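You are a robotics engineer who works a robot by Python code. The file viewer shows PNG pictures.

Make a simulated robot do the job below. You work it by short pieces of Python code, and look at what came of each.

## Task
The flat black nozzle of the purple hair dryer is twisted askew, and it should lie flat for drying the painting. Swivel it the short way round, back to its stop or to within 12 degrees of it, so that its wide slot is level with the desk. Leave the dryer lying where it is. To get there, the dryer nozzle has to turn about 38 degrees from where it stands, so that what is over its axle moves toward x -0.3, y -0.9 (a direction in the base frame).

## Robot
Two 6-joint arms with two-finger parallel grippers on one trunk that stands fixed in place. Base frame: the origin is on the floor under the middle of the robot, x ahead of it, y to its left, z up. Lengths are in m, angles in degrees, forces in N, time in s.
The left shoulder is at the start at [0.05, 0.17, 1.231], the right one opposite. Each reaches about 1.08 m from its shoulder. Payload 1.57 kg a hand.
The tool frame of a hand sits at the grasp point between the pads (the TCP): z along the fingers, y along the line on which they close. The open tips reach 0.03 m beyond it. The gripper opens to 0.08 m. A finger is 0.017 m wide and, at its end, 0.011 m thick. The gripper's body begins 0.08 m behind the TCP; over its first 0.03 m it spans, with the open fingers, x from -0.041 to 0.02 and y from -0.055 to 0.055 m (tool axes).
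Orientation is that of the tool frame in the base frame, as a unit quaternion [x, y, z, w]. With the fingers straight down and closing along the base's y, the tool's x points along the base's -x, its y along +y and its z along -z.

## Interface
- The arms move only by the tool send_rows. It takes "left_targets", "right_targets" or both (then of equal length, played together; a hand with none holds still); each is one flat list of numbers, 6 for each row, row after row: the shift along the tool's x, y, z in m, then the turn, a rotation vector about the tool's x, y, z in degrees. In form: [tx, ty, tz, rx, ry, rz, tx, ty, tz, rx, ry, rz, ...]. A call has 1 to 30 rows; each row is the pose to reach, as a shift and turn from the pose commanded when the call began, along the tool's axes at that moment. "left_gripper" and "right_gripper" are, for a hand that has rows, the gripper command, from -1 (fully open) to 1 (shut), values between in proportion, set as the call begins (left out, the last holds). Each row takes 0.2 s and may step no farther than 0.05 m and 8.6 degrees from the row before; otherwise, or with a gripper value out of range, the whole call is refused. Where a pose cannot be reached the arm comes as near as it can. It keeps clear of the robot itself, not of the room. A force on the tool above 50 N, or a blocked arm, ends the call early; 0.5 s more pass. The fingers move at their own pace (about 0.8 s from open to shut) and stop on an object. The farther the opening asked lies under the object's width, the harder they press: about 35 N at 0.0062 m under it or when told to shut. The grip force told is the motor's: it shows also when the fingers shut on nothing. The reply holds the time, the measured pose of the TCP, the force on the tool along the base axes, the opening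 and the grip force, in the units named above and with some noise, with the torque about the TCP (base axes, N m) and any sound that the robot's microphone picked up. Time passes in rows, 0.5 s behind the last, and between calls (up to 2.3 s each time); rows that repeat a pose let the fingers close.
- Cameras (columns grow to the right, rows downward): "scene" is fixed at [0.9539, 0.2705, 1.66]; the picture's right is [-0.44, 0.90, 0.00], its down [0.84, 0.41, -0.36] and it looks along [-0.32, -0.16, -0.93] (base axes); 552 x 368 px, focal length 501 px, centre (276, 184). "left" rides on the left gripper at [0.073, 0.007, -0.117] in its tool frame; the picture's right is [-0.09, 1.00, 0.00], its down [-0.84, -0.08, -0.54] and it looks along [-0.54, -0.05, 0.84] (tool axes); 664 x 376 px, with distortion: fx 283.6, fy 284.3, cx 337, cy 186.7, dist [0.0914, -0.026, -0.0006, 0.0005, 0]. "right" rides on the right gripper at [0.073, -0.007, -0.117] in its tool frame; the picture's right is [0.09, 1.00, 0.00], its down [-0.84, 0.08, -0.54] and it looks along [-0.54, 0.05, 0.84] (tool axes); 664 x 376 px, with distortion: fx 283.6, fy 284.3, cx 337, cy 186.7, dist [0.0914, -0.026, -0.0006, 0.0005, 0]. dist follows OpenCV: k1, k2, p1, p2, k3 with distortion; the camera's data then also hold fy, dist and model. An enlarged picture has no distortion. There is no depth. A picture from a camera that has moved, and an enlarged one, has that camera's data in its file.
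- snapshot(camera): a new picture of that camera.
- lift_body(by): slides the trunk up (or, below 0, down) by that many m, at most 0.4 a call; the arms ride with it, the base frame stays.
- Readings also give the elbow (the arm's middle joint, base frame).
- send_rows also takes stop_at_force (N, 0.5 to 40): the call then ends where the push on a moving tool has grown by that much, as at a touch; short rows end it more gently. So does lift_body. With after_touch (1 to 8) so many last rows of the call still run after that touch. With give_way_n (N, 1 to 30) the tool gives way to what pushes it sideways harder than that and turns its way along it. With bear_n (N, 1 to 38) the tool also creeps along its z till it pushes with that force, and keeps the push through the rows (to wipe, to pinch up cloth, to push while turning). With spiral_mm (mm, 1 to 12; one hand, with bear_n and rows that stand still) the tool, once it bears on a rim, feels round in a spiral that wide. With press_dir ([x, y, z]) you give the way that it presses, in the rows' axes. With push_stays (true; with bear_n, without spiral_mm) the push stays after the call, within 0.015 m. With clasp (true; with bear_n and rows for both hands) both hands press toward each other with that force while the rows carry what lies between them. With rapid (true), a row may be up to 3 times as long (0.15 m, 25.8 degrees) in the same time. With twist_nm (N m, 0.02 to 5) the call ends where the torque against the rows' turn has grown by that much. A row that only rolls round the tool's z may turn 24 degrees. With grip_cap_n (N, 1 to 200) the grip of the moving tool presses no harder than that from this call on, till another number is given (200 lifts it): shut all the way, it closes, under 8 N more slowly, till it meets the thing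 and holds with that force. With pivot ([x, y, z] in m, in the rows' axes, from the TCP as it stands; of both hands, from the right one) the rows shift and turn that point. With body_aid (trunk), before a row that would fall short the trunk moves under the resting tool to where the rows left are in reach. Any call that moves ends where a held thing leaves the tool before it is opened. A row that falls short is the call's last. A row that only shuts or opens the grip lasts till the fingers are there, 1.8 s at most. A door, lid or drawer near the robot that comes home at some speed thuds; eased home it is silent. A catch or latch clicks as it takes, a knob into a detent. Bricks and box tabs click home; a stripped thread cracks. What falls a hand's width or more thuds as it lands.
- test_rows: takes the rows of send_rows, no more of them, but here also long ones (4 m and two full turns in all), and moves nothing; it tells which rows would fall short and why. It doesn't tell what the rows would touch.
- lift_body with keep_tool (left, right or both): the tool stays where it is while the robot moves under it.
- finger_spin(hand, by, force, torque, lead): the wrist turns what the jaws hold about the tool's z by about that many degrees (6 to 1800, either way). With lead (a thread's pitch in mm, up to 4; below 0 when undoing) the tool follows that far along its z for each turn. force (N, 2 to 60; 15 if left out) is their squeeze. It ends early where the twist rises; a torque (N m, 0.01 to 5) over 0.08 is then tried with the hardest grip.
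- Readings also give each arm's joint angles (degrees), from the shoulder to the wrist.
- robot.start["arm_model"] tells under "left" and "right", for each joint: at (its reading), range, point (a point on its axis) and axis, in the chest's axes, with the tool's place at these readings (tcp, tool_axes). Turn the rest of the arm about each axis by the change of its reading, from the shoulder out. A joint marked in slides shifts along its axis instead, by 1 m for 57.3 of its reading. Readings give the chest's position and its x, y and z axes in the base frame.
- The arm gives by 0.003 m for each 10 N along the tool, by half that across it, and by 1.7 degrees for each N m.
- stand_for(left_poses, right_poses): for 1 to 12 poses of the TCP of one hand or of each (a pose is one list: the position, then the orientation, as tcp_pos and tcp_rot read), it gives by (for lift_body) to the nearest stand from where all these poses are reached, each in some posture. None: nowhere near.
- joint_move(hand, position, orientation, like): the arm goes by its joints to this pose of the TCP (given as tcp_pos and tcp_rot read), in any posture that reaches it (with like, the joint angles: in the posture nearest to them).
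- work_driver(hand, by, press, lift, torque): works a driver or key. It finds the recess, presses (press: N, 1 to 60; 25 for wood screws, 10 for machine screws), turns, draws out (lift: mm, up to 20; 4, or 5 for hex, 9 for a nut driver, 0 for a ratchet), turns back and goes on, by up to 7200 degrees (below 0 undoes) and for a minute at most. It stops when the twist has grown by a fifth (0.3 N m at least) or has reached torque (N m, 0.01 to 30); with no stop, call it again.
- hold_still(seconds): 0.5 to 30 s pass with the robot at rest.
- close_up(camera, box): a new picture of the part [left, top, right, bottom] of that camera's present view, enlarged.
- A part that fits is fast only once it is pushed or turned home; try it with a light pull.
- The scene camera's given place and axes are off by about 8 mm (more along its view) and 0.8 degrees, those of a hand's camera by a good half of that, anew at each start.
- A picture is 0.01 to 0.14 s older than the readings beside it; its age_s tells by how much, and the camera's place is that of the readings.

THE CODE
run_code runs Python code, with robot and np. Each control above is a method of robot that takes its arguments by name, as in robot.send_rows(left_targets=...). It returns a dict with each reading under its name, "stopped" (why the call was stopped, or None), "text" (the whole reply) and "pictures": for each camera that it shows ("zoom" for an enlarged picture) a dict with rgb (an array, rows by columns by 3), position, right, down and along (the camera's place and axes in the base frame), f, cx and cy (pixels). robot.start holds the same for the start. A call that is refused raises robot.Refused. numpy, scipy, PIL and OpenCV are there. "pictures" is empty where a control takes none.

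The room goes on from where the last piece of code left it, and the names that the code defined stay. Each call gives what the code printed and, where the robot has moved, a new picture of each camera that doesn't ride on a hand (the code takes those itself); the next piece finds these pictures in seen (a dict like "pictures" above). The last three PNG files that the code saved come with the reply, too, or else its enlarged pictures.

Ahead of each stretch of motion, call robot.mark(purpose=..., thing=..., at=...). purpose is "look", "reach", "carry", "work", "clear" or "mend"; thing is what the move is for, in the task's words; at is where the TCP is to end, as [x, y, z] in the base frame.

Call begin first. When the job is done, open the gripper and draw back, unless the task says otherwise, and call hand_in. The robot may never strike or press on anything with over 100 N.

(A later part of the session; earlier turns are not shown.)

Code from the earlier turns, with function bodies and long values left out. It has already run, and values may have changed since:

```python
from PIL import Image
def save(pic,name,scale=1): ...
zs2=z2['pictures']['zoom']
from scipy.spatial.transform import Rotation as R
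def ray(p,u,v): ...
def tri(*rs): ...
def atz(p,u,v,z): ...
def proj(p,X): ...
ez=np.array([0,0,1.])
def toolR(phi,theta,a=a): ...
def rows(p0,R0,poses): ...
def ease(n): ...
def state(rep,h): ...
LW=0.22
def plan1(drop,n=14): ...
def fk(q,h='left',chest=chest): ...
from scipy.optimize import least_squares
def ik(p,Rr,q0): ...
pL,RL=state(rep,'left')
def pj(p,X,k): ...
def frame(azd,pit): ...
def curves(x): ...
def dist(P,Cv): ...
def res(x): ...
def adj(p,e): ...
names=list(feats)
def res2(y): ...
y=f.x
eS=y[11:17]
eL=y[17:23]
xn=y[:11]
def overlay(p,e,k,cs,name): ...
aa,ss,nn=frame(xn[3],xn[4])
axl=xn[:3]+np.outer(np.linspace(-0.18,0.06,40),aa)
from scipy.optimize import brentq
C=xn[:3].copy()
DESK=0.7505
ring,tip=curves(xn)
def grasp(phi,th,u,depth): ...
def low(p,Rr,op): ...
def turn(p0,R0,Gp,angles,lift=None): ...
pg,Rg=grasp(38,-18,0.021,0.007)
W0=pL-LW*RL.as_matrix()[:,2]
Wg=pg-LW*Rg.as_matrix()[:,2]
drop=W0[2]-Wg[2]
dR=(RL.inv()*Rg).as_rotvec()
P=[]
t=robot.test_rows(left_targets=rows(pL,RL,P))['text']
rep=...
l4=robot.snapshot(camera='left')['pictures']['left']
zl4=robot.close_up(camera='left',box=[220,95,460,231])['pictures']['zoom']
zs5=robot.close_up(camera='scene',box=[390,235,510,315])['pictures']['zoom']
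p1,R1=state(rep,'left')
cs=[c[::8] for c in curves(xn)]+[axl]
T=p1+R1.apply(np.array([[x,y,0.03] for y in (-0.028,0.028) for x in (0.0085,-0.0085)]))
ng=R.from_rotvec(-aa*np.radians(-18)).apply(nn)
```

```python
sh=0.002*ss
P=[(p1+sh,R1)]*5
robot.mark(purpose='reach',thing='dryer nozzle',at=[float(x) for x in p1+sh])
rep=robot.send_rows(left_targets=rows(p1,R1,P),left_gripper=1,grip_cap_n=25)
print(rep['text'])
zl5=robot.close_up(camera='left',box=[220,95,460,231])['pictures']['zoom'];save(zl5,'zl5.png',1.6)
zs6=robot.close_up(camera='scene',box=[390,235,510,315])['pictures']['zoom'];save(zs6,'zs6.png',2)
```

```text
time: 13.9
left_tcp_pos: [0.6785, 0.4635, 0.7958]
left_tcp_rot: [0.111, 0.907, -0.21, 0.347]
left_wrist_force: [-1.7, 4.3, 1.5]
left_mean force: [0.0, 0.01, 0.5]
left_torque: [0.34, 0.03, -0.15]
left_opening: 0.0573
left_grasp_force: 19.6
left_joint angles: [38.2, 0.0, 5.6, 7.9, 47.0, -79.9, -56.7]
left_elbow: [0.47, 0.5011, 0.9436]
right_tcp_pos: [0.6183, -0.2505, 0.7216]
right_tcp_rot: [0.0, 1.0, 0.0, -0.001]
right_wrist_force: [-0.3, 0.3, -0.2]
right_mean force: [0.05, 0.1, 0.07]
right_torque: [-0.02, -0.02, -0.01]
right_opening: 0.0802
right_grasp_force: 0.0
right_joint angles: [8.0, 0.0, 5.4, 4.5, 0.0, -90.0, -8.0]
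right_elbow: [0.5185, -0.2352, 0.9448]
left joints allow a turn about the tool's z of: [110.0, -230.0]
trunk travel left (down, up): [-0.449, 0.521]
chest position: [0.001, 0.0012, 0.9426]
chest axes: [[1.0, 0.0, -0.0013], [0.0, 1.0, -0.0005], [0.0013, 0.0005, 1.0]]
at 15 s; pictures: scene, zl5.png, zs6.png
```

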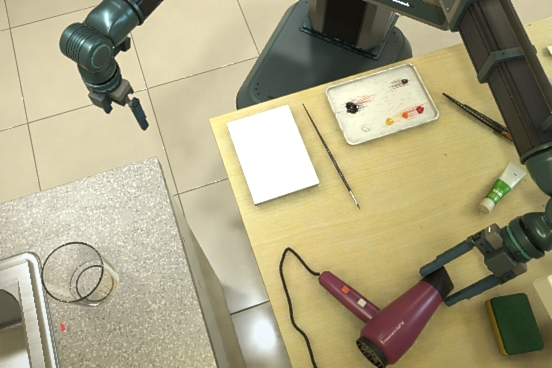

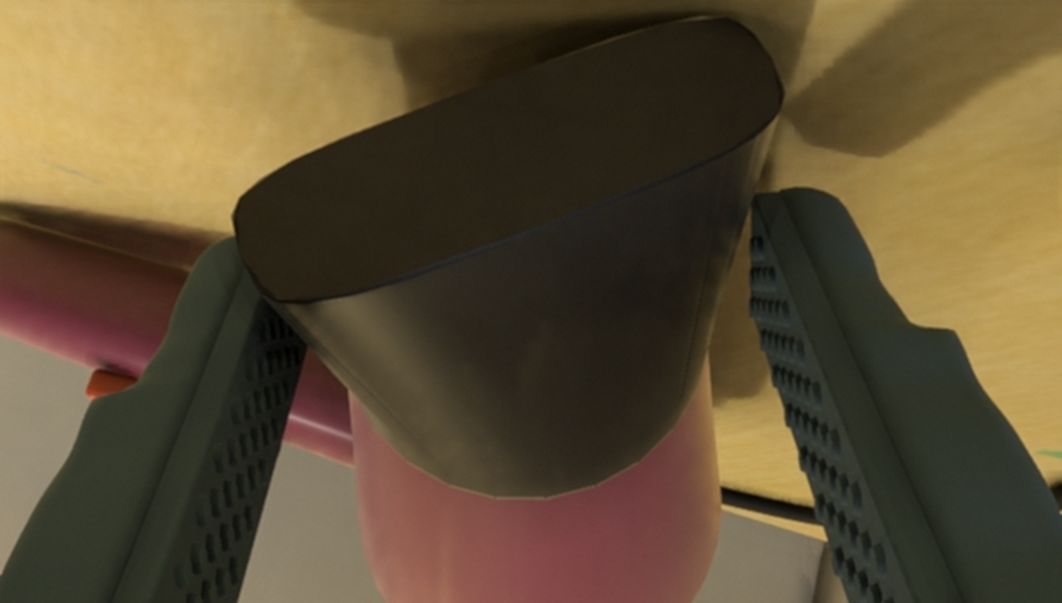

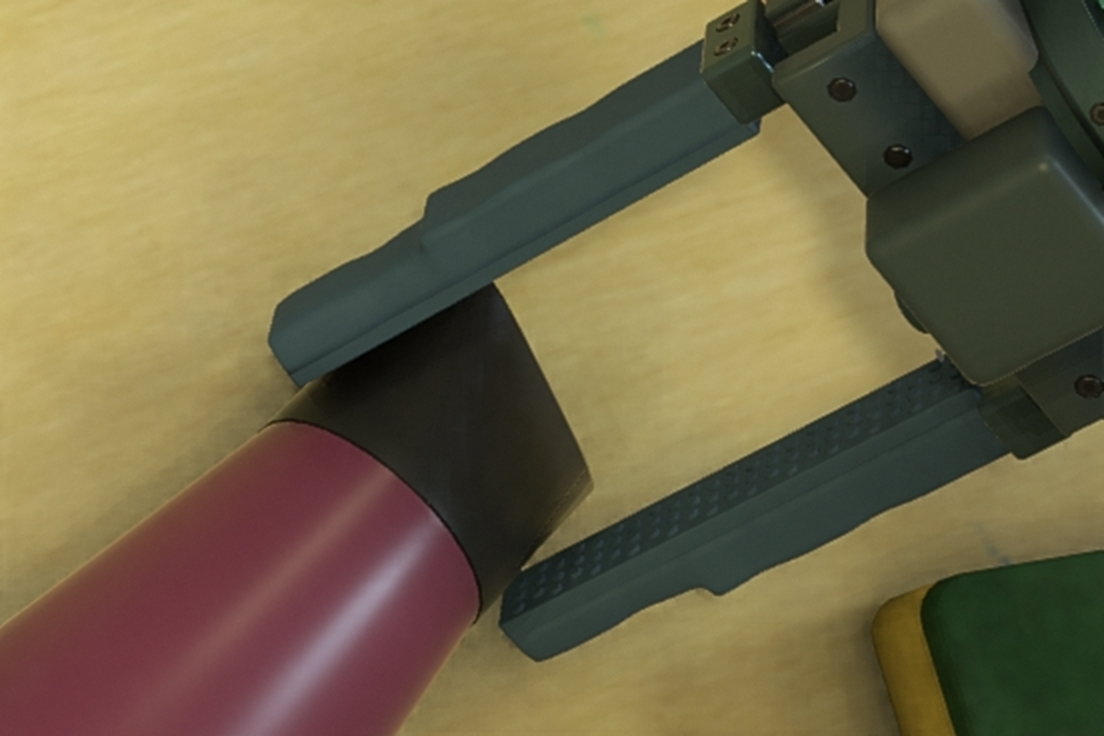

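```python
sn=robot.snapshot(camera='left');print(sn['text']);l5=sn['pictures']['left'];save(l5,'l5.png',1.5)
zs7=robot.close_up(camera='scene',box=[290,230,500,368])['pictures']['zoom'];save(zs7,'zs7.png',2)
Image.fromarray((0.5*zs7['rgb']+0.5*zs2['rgb']).astype('uint8')).resize((1104,736),Image.LANCZOS).save('blend.png')
def refit(obs,x0_):
    def rs(v):
        x=x0_.copy();x[:5]=v[:5];x[10]=v[5];ring,tip=curves(x);o=[]
        for kind,p,e,k,pts in obs:
            o.append(dist(np.array(pts,float),pj(adj(p,e),ring if kind=='ring' else tip,k)))
        return np.concatenate(o)
    f=least_squares(rs,np.r_[x0_[:5],x0_[10]],x_scale=[.001]*3+[1,1,1])
    x=x0_.copy();x[:5]=f.x[:5];x[10]=f.x[5];return x,np.sqrt(np.mean(f.fun**2))
obs5=[('tip',zl5,eL,1.6,[(234,217),(243,194),(296,159),(400,118),(520,74),(620,40),(680,18),(725,17),(750,30),(772,62),(783,96),(779,116),(740,147),(660,183),(560,220),(440,262),(340,294),(285,302),(262,291),(241,252)]),
('ring',zl5,eL,1.6,[(372,423),(409,462),(452,484),(499,496),(548,497),(597,484),(641,461),(676,424)]),
('ring',zs6,eS,2,[(262,430),(278,420),(310,422),(350,440),(400,477),(445,523),(472,568),(480,600),(476,622)]),
('tip',zs6,eS,2,[(494,285),(515,320),(545,380),(570,428),(590,475),(592,488)])]
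x5,e5=refit(obs5,xn);print(x5,e5)
obs4=[('tip',zl4,eL,1.6,[(235,232),(242,212),(290,176),(360,143),(470,101),(590,52),(660,25),(718,21),(742,33),(765,62),(777,98),(773,118),(740,147),(660,186),(560,227),(440,273),(340,306),(287,316),(262,305),(241,268)]),
('ring',zl4,eL,1.6,[(378,424),(415,468),(460,491),(507,502),(556,501),(604,488),(648,464),(683,427)]),
('ring',zs5,eS,2,[(252,432),(268,423),(300,425),(340,443),(390,478),(437,522),(466,567),(475,600),(471,620)]),
('tip',zs5,eS,2,[(458,258),(480,280),(505,320),(540,385),(570,440),(581,470)])]
x4,e4=refit(obs4,xn);print(x4,e4)
```

```text
taken
[  0.7086   0.4437   0.7787 158.6847  -7.5151   0.0256   0.0448   0.03
   0.0092   4.0918  36.0987] 1.5851908122528122
[  0.7099   0.4438   0.7781 158.787   -7.1987   0.0256   0.0448   0.03
   0.0092   4.0918  38.0585] 3.3076819496094627
at 19 s; pictures: l5.png, zs7.png, blend.png
```

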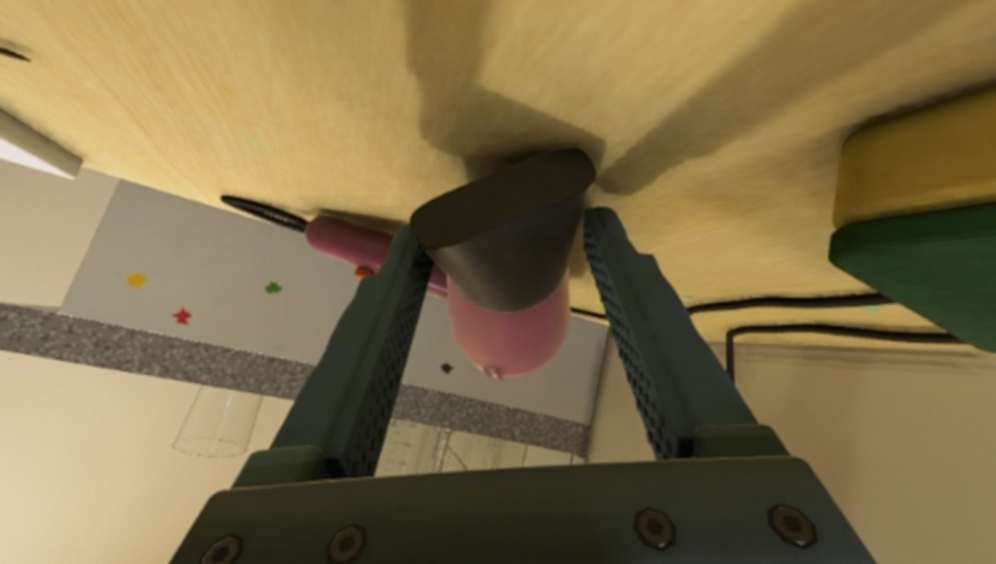

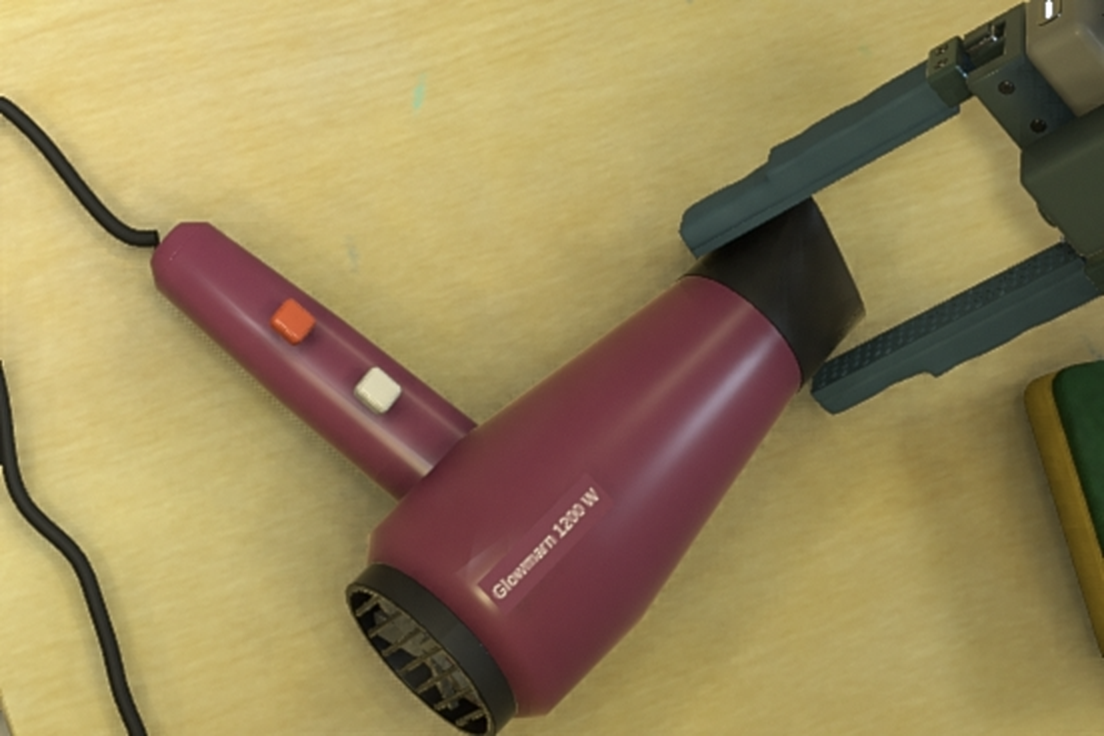

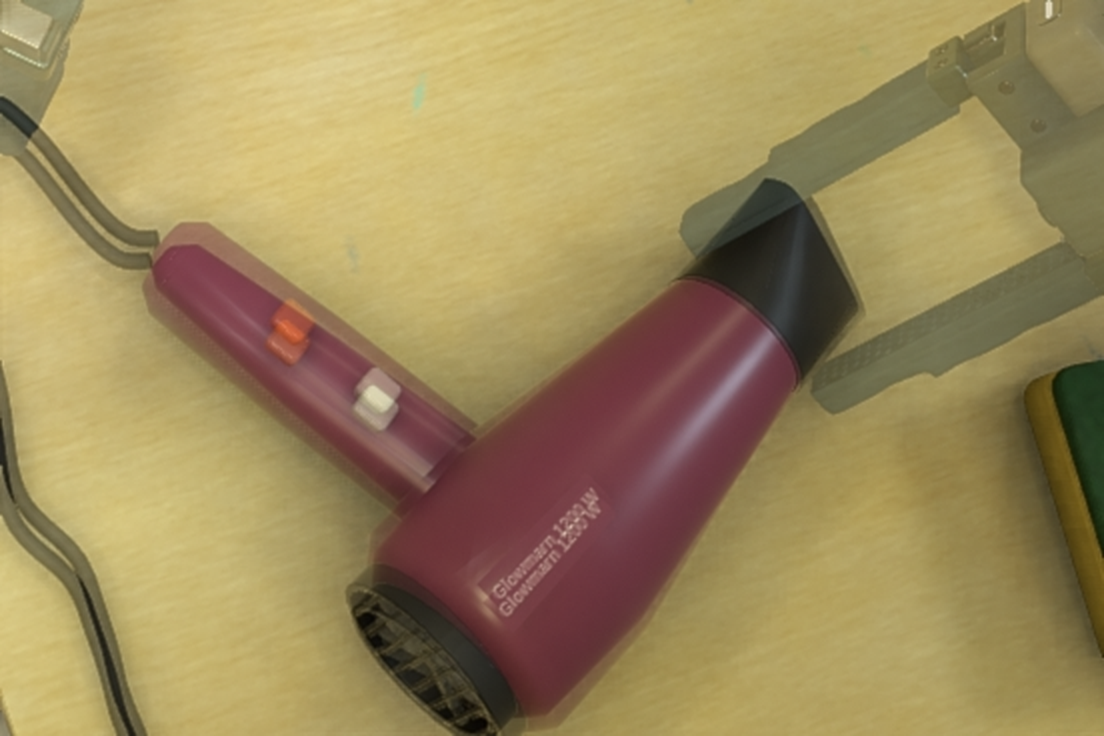

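```python
p2,R2=state(rep,'left')
aa,ss,nn=frame(158.5,-7.0);C=np.array([0.7086,0.4438,0.7785])
Gp=C+0.026*aa
print('top moves toward',np.cross(-aa,ez),'G in tool',R2.inv().apply(Gp-p2))
ang=37*ease(14)
P,tw=turn(p2,R2,Gp,ang)
print(tw.round(1),[round(low(*q,0.057),4) for q in P])
t=robot.test_rows(left_targets=rows(p2,R2,P))['text'];print(t)
if t.startswith('every'):
    robot.mark(purpose='work',thing='dryer nozzle',at=[float(x) for x in P[-1][0]])
    rep=robot.send_rows(left_targets=rows(p2,R2,P),twist_nm=0.45)
    print(rep['text'])
    p3,R3=state(rep,'left');print(P[-1][0],'turned',np.degrees((R3*R2.inv()).as_rotvec())@(-aa))
    l6=robot.snapshot(camera='left')['pictures']['left'];save(l6,'l6.png',1.5)
    zl6=robot.close_up(camera='left',box=[220,95,460,231])['pictures']['zoom'];save(zl6,'zl6.png',1.6)
    zs8=robot.close_up(camera='scene',box=[290,230,500,368])['pictures']['zoom'];save(zs8,'zs8.png',2)
```

```text
top moves toward [-0.3638 -0.9235  0.    ] G in tool [ 0.0088 -0.0007  0.022 ]
[-0.2 -0.6 -1.2 -1.8 -2.3 -2.5 -2.5 -2.1 -1.5 -0.7  0.2  1.1  1.6  1.8] [np.float64(0.0077), np.float64(0.0086), np.float64(0.0101), np.float64(0.0121), np.float64(0.0146), np.float64(0.0173), np.float64(0.0193), np.float64(0.0165), np.float64(0.0139), np.float64(0.0116), np.float64(0.0097), np.float64(0.0082), np.float64(0.0074), np.float64(0.0071)]
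every row is in reach
time: 24.9
left_tcp_pos: [0.6744, 0.4496, 0.7955]
left_tcp_rot: [0.197, 0.893, 0.097, 0.394]
left_wrist_force: [-0.5, 0.5, -0.2]
left_torque: [0.02, -0.03, -0.3]
left_opening: 0.0555
left_grasp_force: 20.3
left_joint angles: [30.9, 0.0, 2.8, 5.0, 28.6, -49.8, -66.5]
left_elbow: [0.4265, 0.3936, 0.9441]
right_tcp_pos: [0.6185, -0.2507, 0.7216]
right_tcp_rot: [0.0, 1.0, 0.0, -0.001]
right_wrist_force: [1.0, -0.1, -0.4]
right_torque: [-0.03, 0.0, 0.0]
right_opening: 0.0802
right_grasp_force: 0.0
right_joint angles: [8.0, 0.0, 5.4, 4.5, 0.0, -90.0, -8.0]
right_elbow: [0.5185, -0.2352, 0.9448]
left joints allow a turn about the tool's z of: [100.0, -240.0]
trunk travel left (down, up): [-0.449, 0.521]
chest position: [0.0009, 0.001, 0.9426]
chest axes: [[1.0, 0.0, -0.0012], [0.0, 1.0, -0.0003], [0.0012, 0.0003, 1.0]]
[0.6739 0.4498 0.7962] turned 37.0664803737524
at 27 s; pictures: scene, l6.png, zl6.png, zs8.png
```

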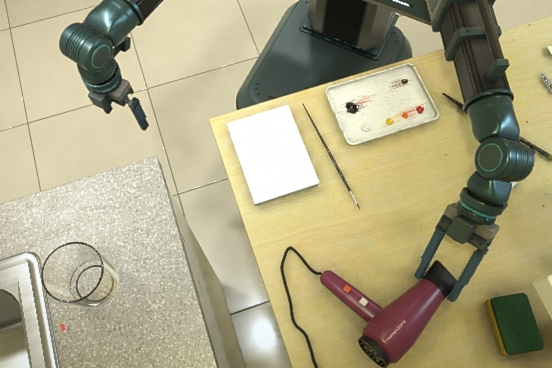

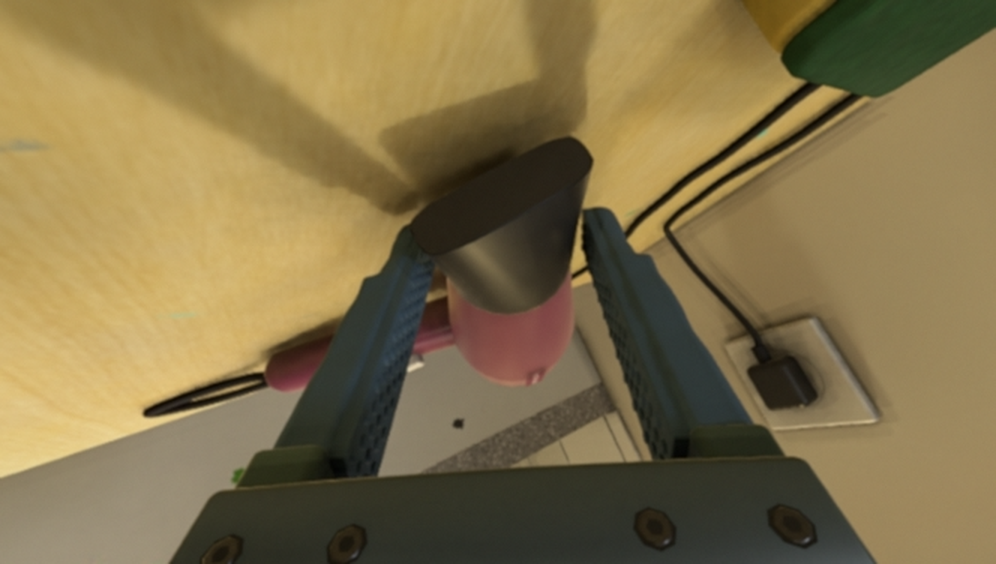

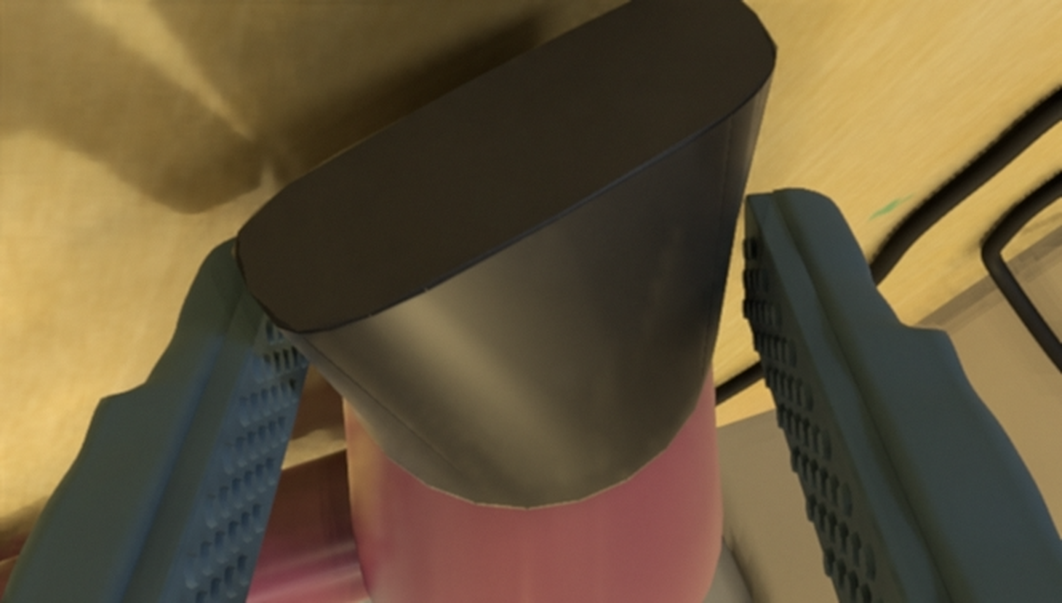

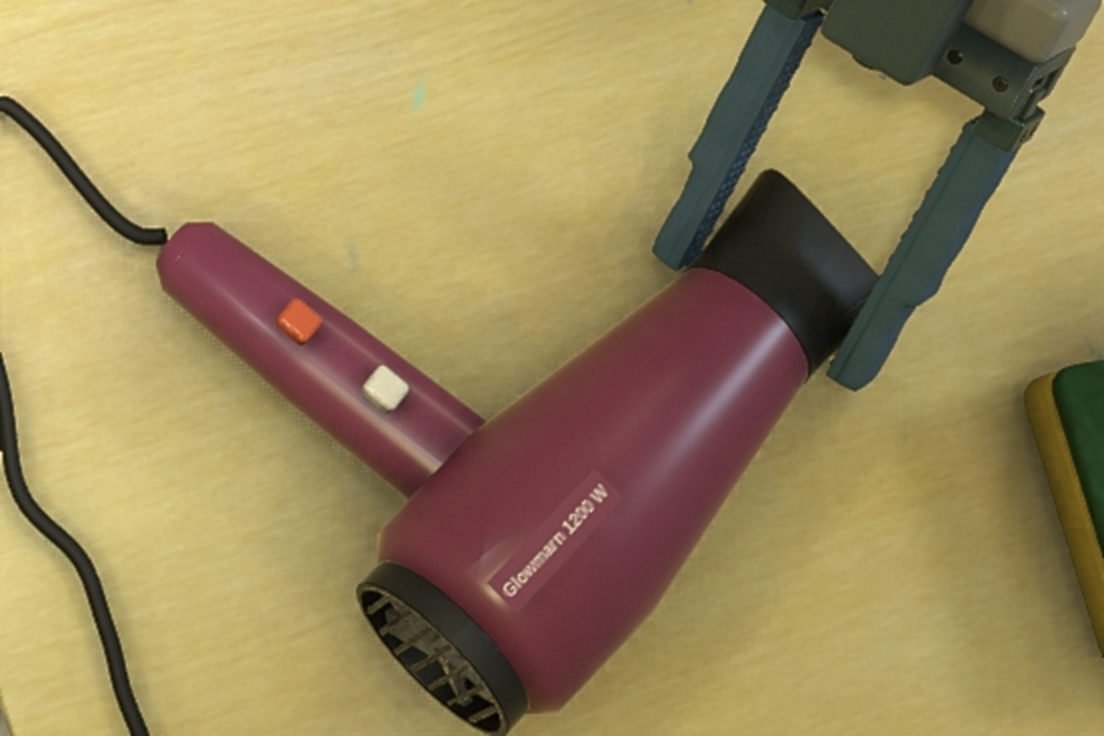

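```python
obs6=[('tip',zl6,eL,1.6,[(236,245),(243,223),(282,188),(340,153),(440,97),(540,44),(630,1),(743,1),(762,21),(776,50),(772,75),(738,108),(660,159),(560,218),(460,272),(380,310),(335,328),(297,333),(275,322),(246,283)]),
('ring',zl6,eL,1.6,[(385,455),(425,483),(475,502),(527,507),(578,501),(625,480),(667,447),(698,402)]),
('ring',zs8,eS,2,[(694,267),(715,269),(745,285),(775,309),(797,337),(808,360),(808,377)]),
('tip',zs8,eS,2,[(763,172),(773,169),(790,180),(820,211),(850,243),(875,272)])]
x0_=x5.copy();x0_[10]=5
x6,e6=refit(obs6,x0_);print(x6,e6)
cs=[c[::8] for c in curves(x6)]
overlay(l6,eL,2,cs,'o1.png');overlay(zs8,eS,2,cs,'o2.png')
```

```text
[  0.7047   0.4475   0.7797 157.775   -6.2383   0.0256   0.0448   0.03
   0.0092   4.0918   9.0178] 2.7749314723783423
at 27 s; pictures: o1.png, o2.png
```

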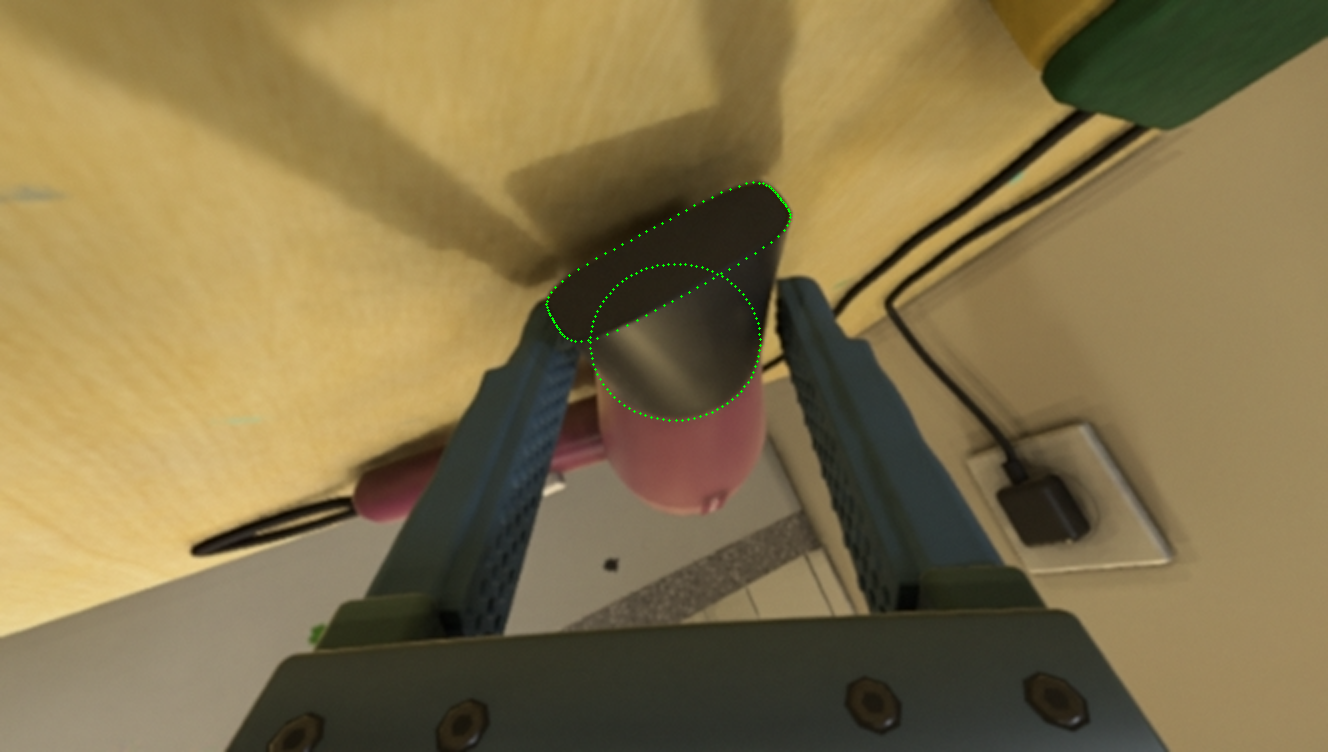

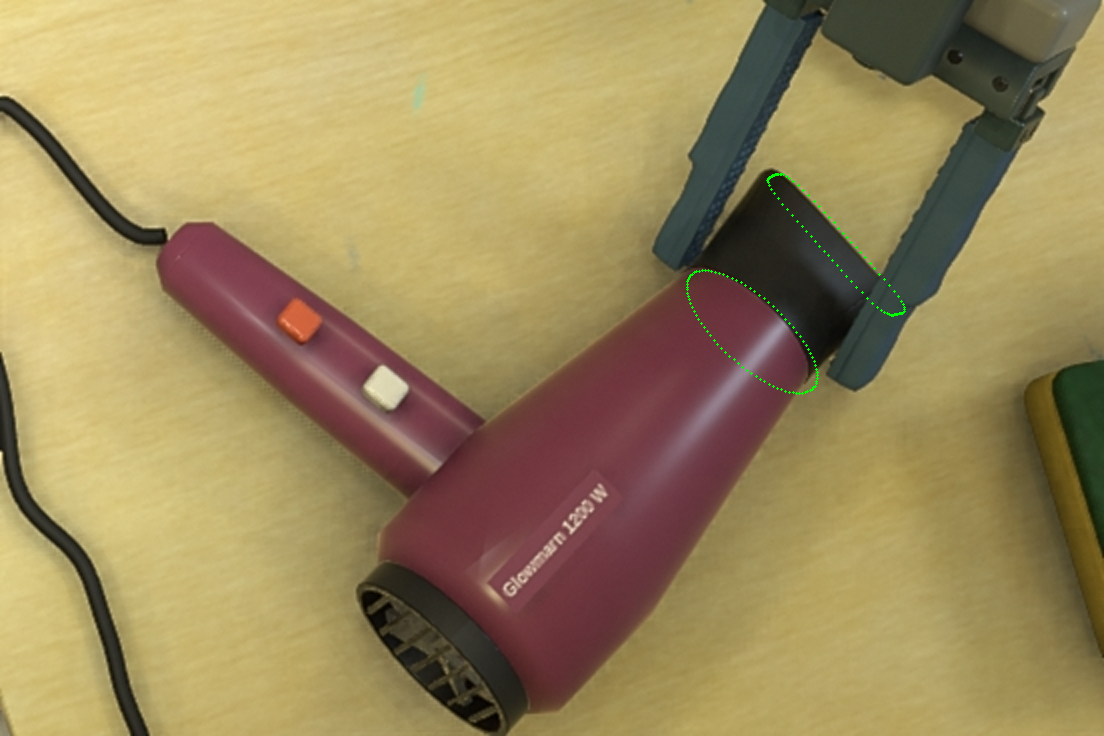

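```python
p3,R3=state(rep,'left')
aa,ss,nn=frame(157.9,-6.8);C=np.array([0.7050,0.4465,0.7775])
print('axle in tool',R3.inv().apply(x6[:3]+0.026*frame(x6[3],x6[4])[0]-p3),R3.inv().apply(C+0.026*aa-p3))
Wz=(p3-LW*R3.as_matrix()[:,2])[2]
def gz(phi):
    p,Rr=grasp(phi,-9,0.022,0.010);return (p-LW*Rr.as_matrix()[:,2])[2]-Wz
phi2=brentq(gz,20,55);pg2,Rg2=grasp(phi2,-9,0.022,0.010);print(phi2,pg2)
def path(p0,R0,p1,R1,es,Gp):
    # straight blend of the grip point and attitude, with the lean trimmed so that the wrist keeps its height
    Wz=(p0-LW*R0.as_matrix()[:,2])[2];g=R1.inv().apply(Gp-p1);G0=p0+R0.apply(g);dR=(R0.inv()*R1).as_rotvec();out=[]
    for e in es:
        Gi=G0+(Gp-G0)*e
        def pose(d):
            Rr=R0*R.from_rotvec(dR*e)*R.from_rotvec([0,np.radians(d),0]);return Gi-Rr.apply(g),Rr
        d=brentq(lambda d:(pose(d)[0]-LW*pose(d)[1].as_matrix()[:,2])[2]-Wz,-15,15);out.append(pose(d))
    return out
P=path(p3,R3,pg2,Rg2,np.r_[0,0,0,ease(7)],C+0.026*aa)
print([round(float(low(*q,0.072)),4) for q in P]);print([round(float(q[1].inv().apply(C+0.026*aa-q[0])[1]),4) for q in P])
t=robot.test_rows(left_targets=rows(p3,R3,P))['text'];print(t)
if t.startswith('every'):
    robot.mark(purpose='mend',thing='dryer nozzle',at=[float(x) for x in pg2])
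    rep=robot.send_rows(left_targets=rows(p3,R3,P),left_gripper=-0.79)
    print(rep['text']);print(pg2,Rg2.as_quat())
    l7=robot.snapshot(camera='left')['pictures']['left'];save(l7,'l7.png',1.5)
    zl7=robot.close_up(camera='left',box=[220,95,460,231])['pictures']['zoom'];save(zl7,'zl7.png',1.6)
    zs9=robot.close_up(camera='scene',box=[390,235,510,315])['pictures']['zoom'];save(zs9,'zs9.png',2)
```

```text
axle in tool [0.0118 0.0026 0.0173] [0.0128 0.0009 0.0192]
38.970120526139105 [0.6726 0.4628 0.7918]
[0.0038, 0.0038, 0.0038, 0.0046, 0.007, 0.0106, 0.0147, 0.0124, 0.0086, 0.0073]
[0.0009, 0.0009, 0.0009, 0.0009, 0.001, 0.001, 0.0007, 0.0004, 0.0001, 0.0]
every row is in reach
time: 32.6
left_tcp_pos: [0.6719, 0.4607, 0.7922]
left_tcp_rot: [0.156, 0.905, -0.15, 0.367]
left_wrist_force: [0.4, -0.1, -0.1]
left_torque: [0.01, 0.0, 0.0]
left_opening: 0.0715
left_grasp_force: 0.1
left_joint angles: [37.9, 0.0, 5.0, 7.2, 44.9, -75.4, -63.5]
left_elbow: [0.4549, 0.4891, 0.9401]
right_tcp_pos: [0.6183, -0.2505, 0.7216]
right_tcp_rot: [0.0, 1.0, 0.0, -0.001]
right_wrist_force: [0.2, -0.8, 0.2]
right_torque: [0.03, 0.01, -0.02]
right_opening: 0.0802
right_grasp_force: 0.1
right_joint angles: [8.0, 0.0, 5.4, 4.5, 0.0, -90.0, -8.0]
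right_elbow: [0.5185, -0.2352, 0.9448]
left joints allow a turn about the tool's z of: [100.0, -230.0]
trunk travel left (down, up): [-0.449, 0.521]
chest position: [0.0009, 0.0011, 0.9426]
chest axes: [[1.0, 0.0, -0.0012], [0.0, 1.0, -0.0004], [0.0012, 0.0004, 1.0]]
[0.6726 0.4628 0.7918] [ 0.1547  0.9056 -0.1483  0.366 ]
at 33 s; pictures: scene, l7.png, zl7.png, zs9.png
```

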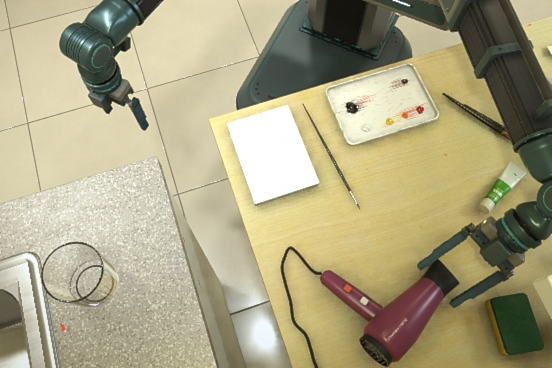

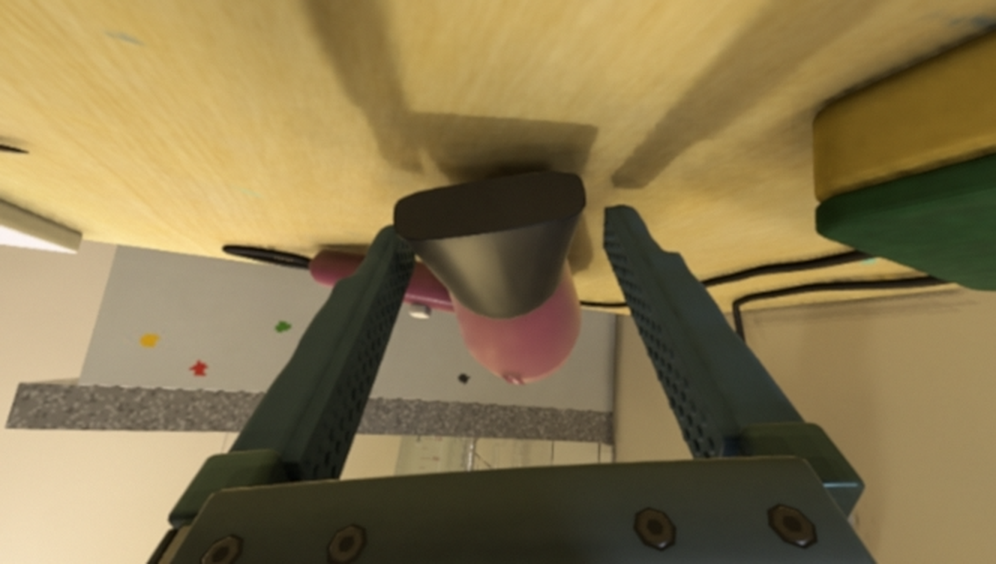

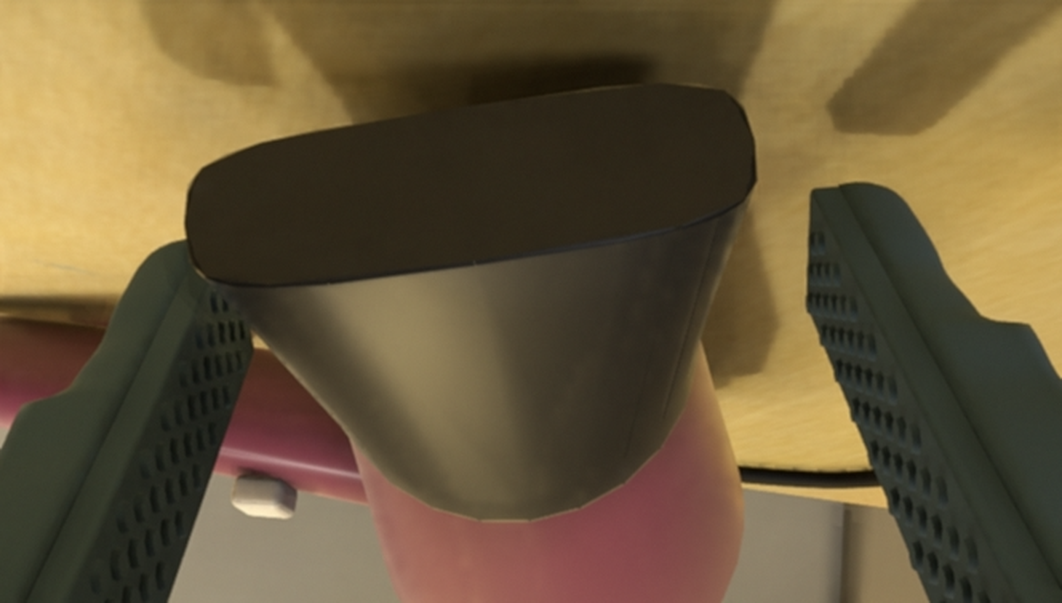

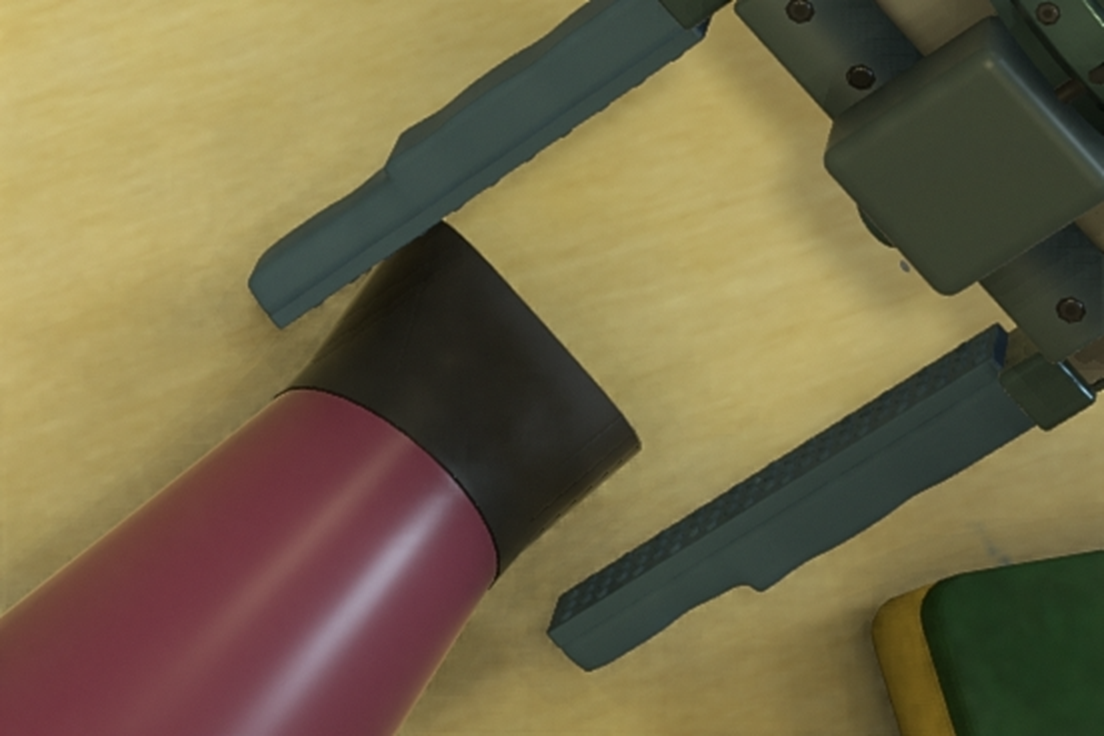

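```python
obs7=[('tip',zl7,eL,1.6,[(185,220),(190,187),(203,167),(255,144),(340,125),(450,107),(560,92),(650,83),(723,89),(741,105),(754,142),(757,180),(746,204),(700,224),(600,245),(476,264),(350,280),(260,287),(212,282),(193,262)]),
('ring',zl7,eL,1.6,[(362,452),(395,487),(437,510),(483,520),(532,520),(582,506),(626,482),(662,446)]),
('ring',zs9,eS,2,[(276,397),(295,387),(325,391),(370,410),(420,447),(465,492),(490,535),(498,565),(494,584)]),
('tip',zs9,eS,2,[(443,220),(470,243),(510,288),(560,345),(610,400),(635,432),(641,447)])]
x7,e7=refit(obs7,x6);print(x7,e7)
p4,R4=state(rep,'left')
for u in (0,0.026,0.045): print(R4.inv().apply(x7[:3]+u*frame(x7[3],x7[4])[0]-p4))
cs=[c[::8] for c in curves(x7)]
overlay(zl7,eL,1.6,cs,'o1.png');overlay(zs9,eS,2,cs,'o2.png')
# body roll from the label plate and from the handle
print('hand y tilt',np.degrees(np.arcsin(R4.as_matrix()[2,1])))
a0,s0_,n0=frame(xn[3],xn[4]);FF=dict(zip(names,y[25:].reshape(-1,3)))
for k,v in FF.items(): print(k,[(v-xn[:3])@q for q in (a0,s0_,n0)])
```

```text
[  0.7012   0.4451   0.7781 158.3897  -7.5395   0.0256   0.0448   0.03
   0.0092   4.0918  12.7382] 2.796630610854843
[-0.0126 -0.0004  0.0338]
[ 0.0078 -0.0007  0.0177]
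[ 0.0227 -0.0009  0.0059]
hand y tilt -9.027569402037788
orange [np.float64(-0.1078312564483287), np.float64(-0.10037695153405753), np.float64(-0.0011251762778186627)]
white [np.float64(-0.10457118054987968), np.float64(-0.06643244827050941), np.float64(0.0033483818385200512)]
W [np.float64(-0.09054694769039931), np.float64(-0.0002519374858039356), np.float64(0.037835178952314995)]
G [np.float64(-0.13344361174099215), np.float64(-0.00016329090447050667), np.float64(0.03803063033476794)]
spot [np.float64(-0.00023888740517592007), np.float64(-0.12722604318368275), np.float64(-0.026582939511229656)]
at 33 s; pictures: o1.png, o2.png
```

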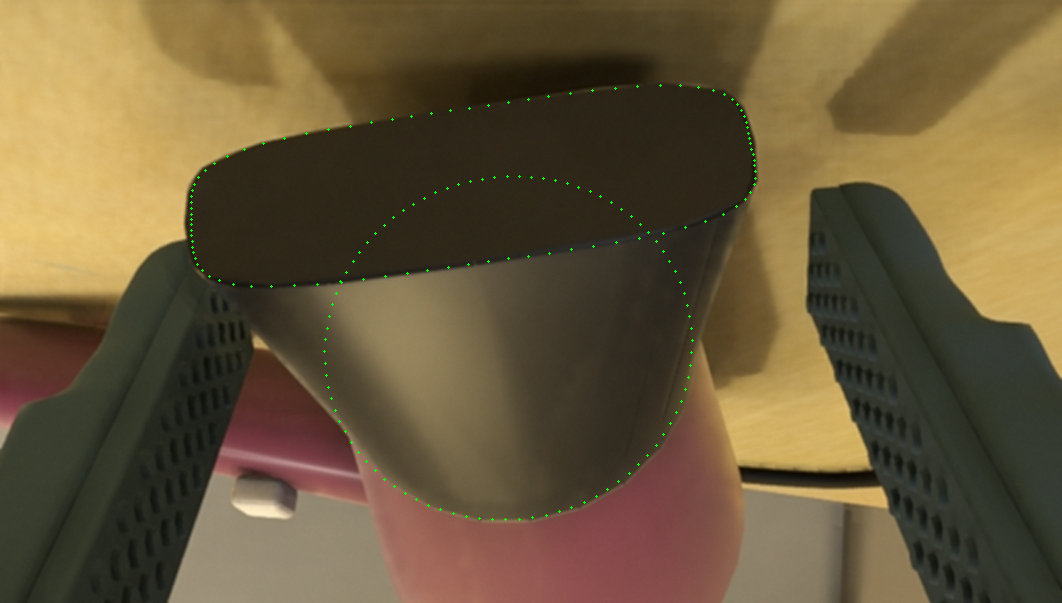

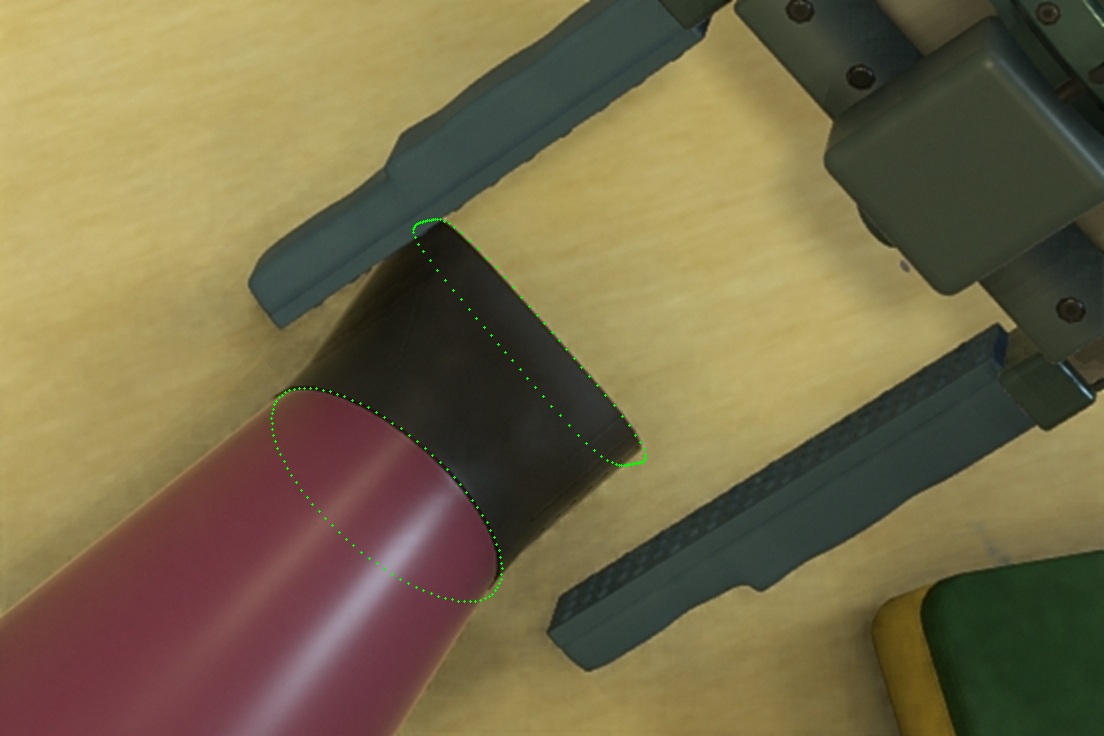

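```python
aa,ss,nn=frame(158.2,-7.0);C=x7[:3].copy()
pc=p4-0.0007*ss
robot.mark(purpose='reach',thing='dryer nozzle',at=[float(x) for x in pc])
rep=robot.send_rows(left_targets=rows(p4,R4,[(pc,R4)]*5),left_gripper=1,grip_cap_n=25)
print({k:rep[k] for k in ('left_tcp_pos','left_wrist_force','left_torque','left_opening','left_grasp_force','stopped')})
p5,R5=state(rep,'left')
P,tw=turn(p5,R5,C+0.026*aa,14*ease(8))
print(tw.round(1),[round(float(low(*q,0.058)),4) for q in P])
t=robot.test_rows(left_targets=rows(p5,R5,P))['text'];print(t)
if t.startswith('every') and 0.05<rep['left_opening']<0.064 and rep['left_grasp_force']>10:
    robot.mark(purpose='work',thing='dryer nozzle',at=[float(x) for x in P[-1][0]])
    rep=robot.send_rows(left_targets=rows(p5,R5,P),twist_nm=0.45)
    print(rep['text'])
    p6,R6=state(rep,'left');print(P[-1][0],'turned',np.degrees((R6*R5.inv()).as_rotvec())@(-aa))
l8=robot.snapshot(camera='left')['pictures']['left'];save(l8,'l8.png',1.5)
zl8=robot.close_up(camera='left',box=[220,95,460,231])['pictures']['zoom'];save(zl8,'zl8.png',1.6)
zs10=robot.close_up(camera='scene',box=[290,230,500,368])['pictures']['zoom'];save(zs10,'zs10.png',2)
```

```text
{'left_tcp_pos': [0.6715, 0.4618, 0.7917], 'left_wrist_force': [1.9, -0.8, 3.0], 'left_torque': [0.07, -0.03, 0.04], 'left_opening': 0.0562, 'left_grasp_force': 19.8, 'stopped': None}
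[-0.1 -0.4 -0.7 -0.9 -1.  -0.9 -0.9 -0.8] [0.0086, 0.0097, 0.0113, 0.0133, 0.0144, 0.0129, 0.0119, 0.0116]
every row is in reach
time: 37.4
left_tcp_pos: [0.6702, 0.4578, 0.7914]
left_tcp_rot: [0.188, 0.898, -0.039, 0.395]
left_wrist_force: [-0.7, 1.4, 0.3]
left_torque: [0.06, -0.04, -0.24]
left_opening: 0.0556
left_grasp_force: 18.2
left_joint angles: [35.7, 0.0, 3.9, 6.1, 40.5, -64.0, -69.1]
left_elbow: [0.4334, 0.4461, 0.9435]
right_tcp_pos: [0.6183, -0.2507, 0.7216]
right_tcp_rot: [0.0, 1.0, 0.0, -0.001]
right_wrist_force: [-0.4, -0.4, 0.8]
right_torque: [-0.01, 0.04, 0.04]
right_opening: 0.0802
right_grasp_force: 0.0
right_joint angles: [8.0, 0.0, 5.4, 4.5, 0.0, -90.0, -8.0]
right_elbow: [0.5185, -0.2352, 0.9448]
left joints allow a turn about the tool's z of: [100.0, -240.0]
trunk travel left (down, up): [-0.449, 0.521]
chest position: [0.0009, 0.0011, 0.9427]
chest axes: [[1.0, 0.0, -0.0012], [0.0, 1.0, -0.0004], [0.0012, 0.0004, 1.0]]
[0.6696 0.4578 0.7921] turned 13.654405421670077
at 39 s; pictures: scene, l8.png, zl8.png, zs10.png
```

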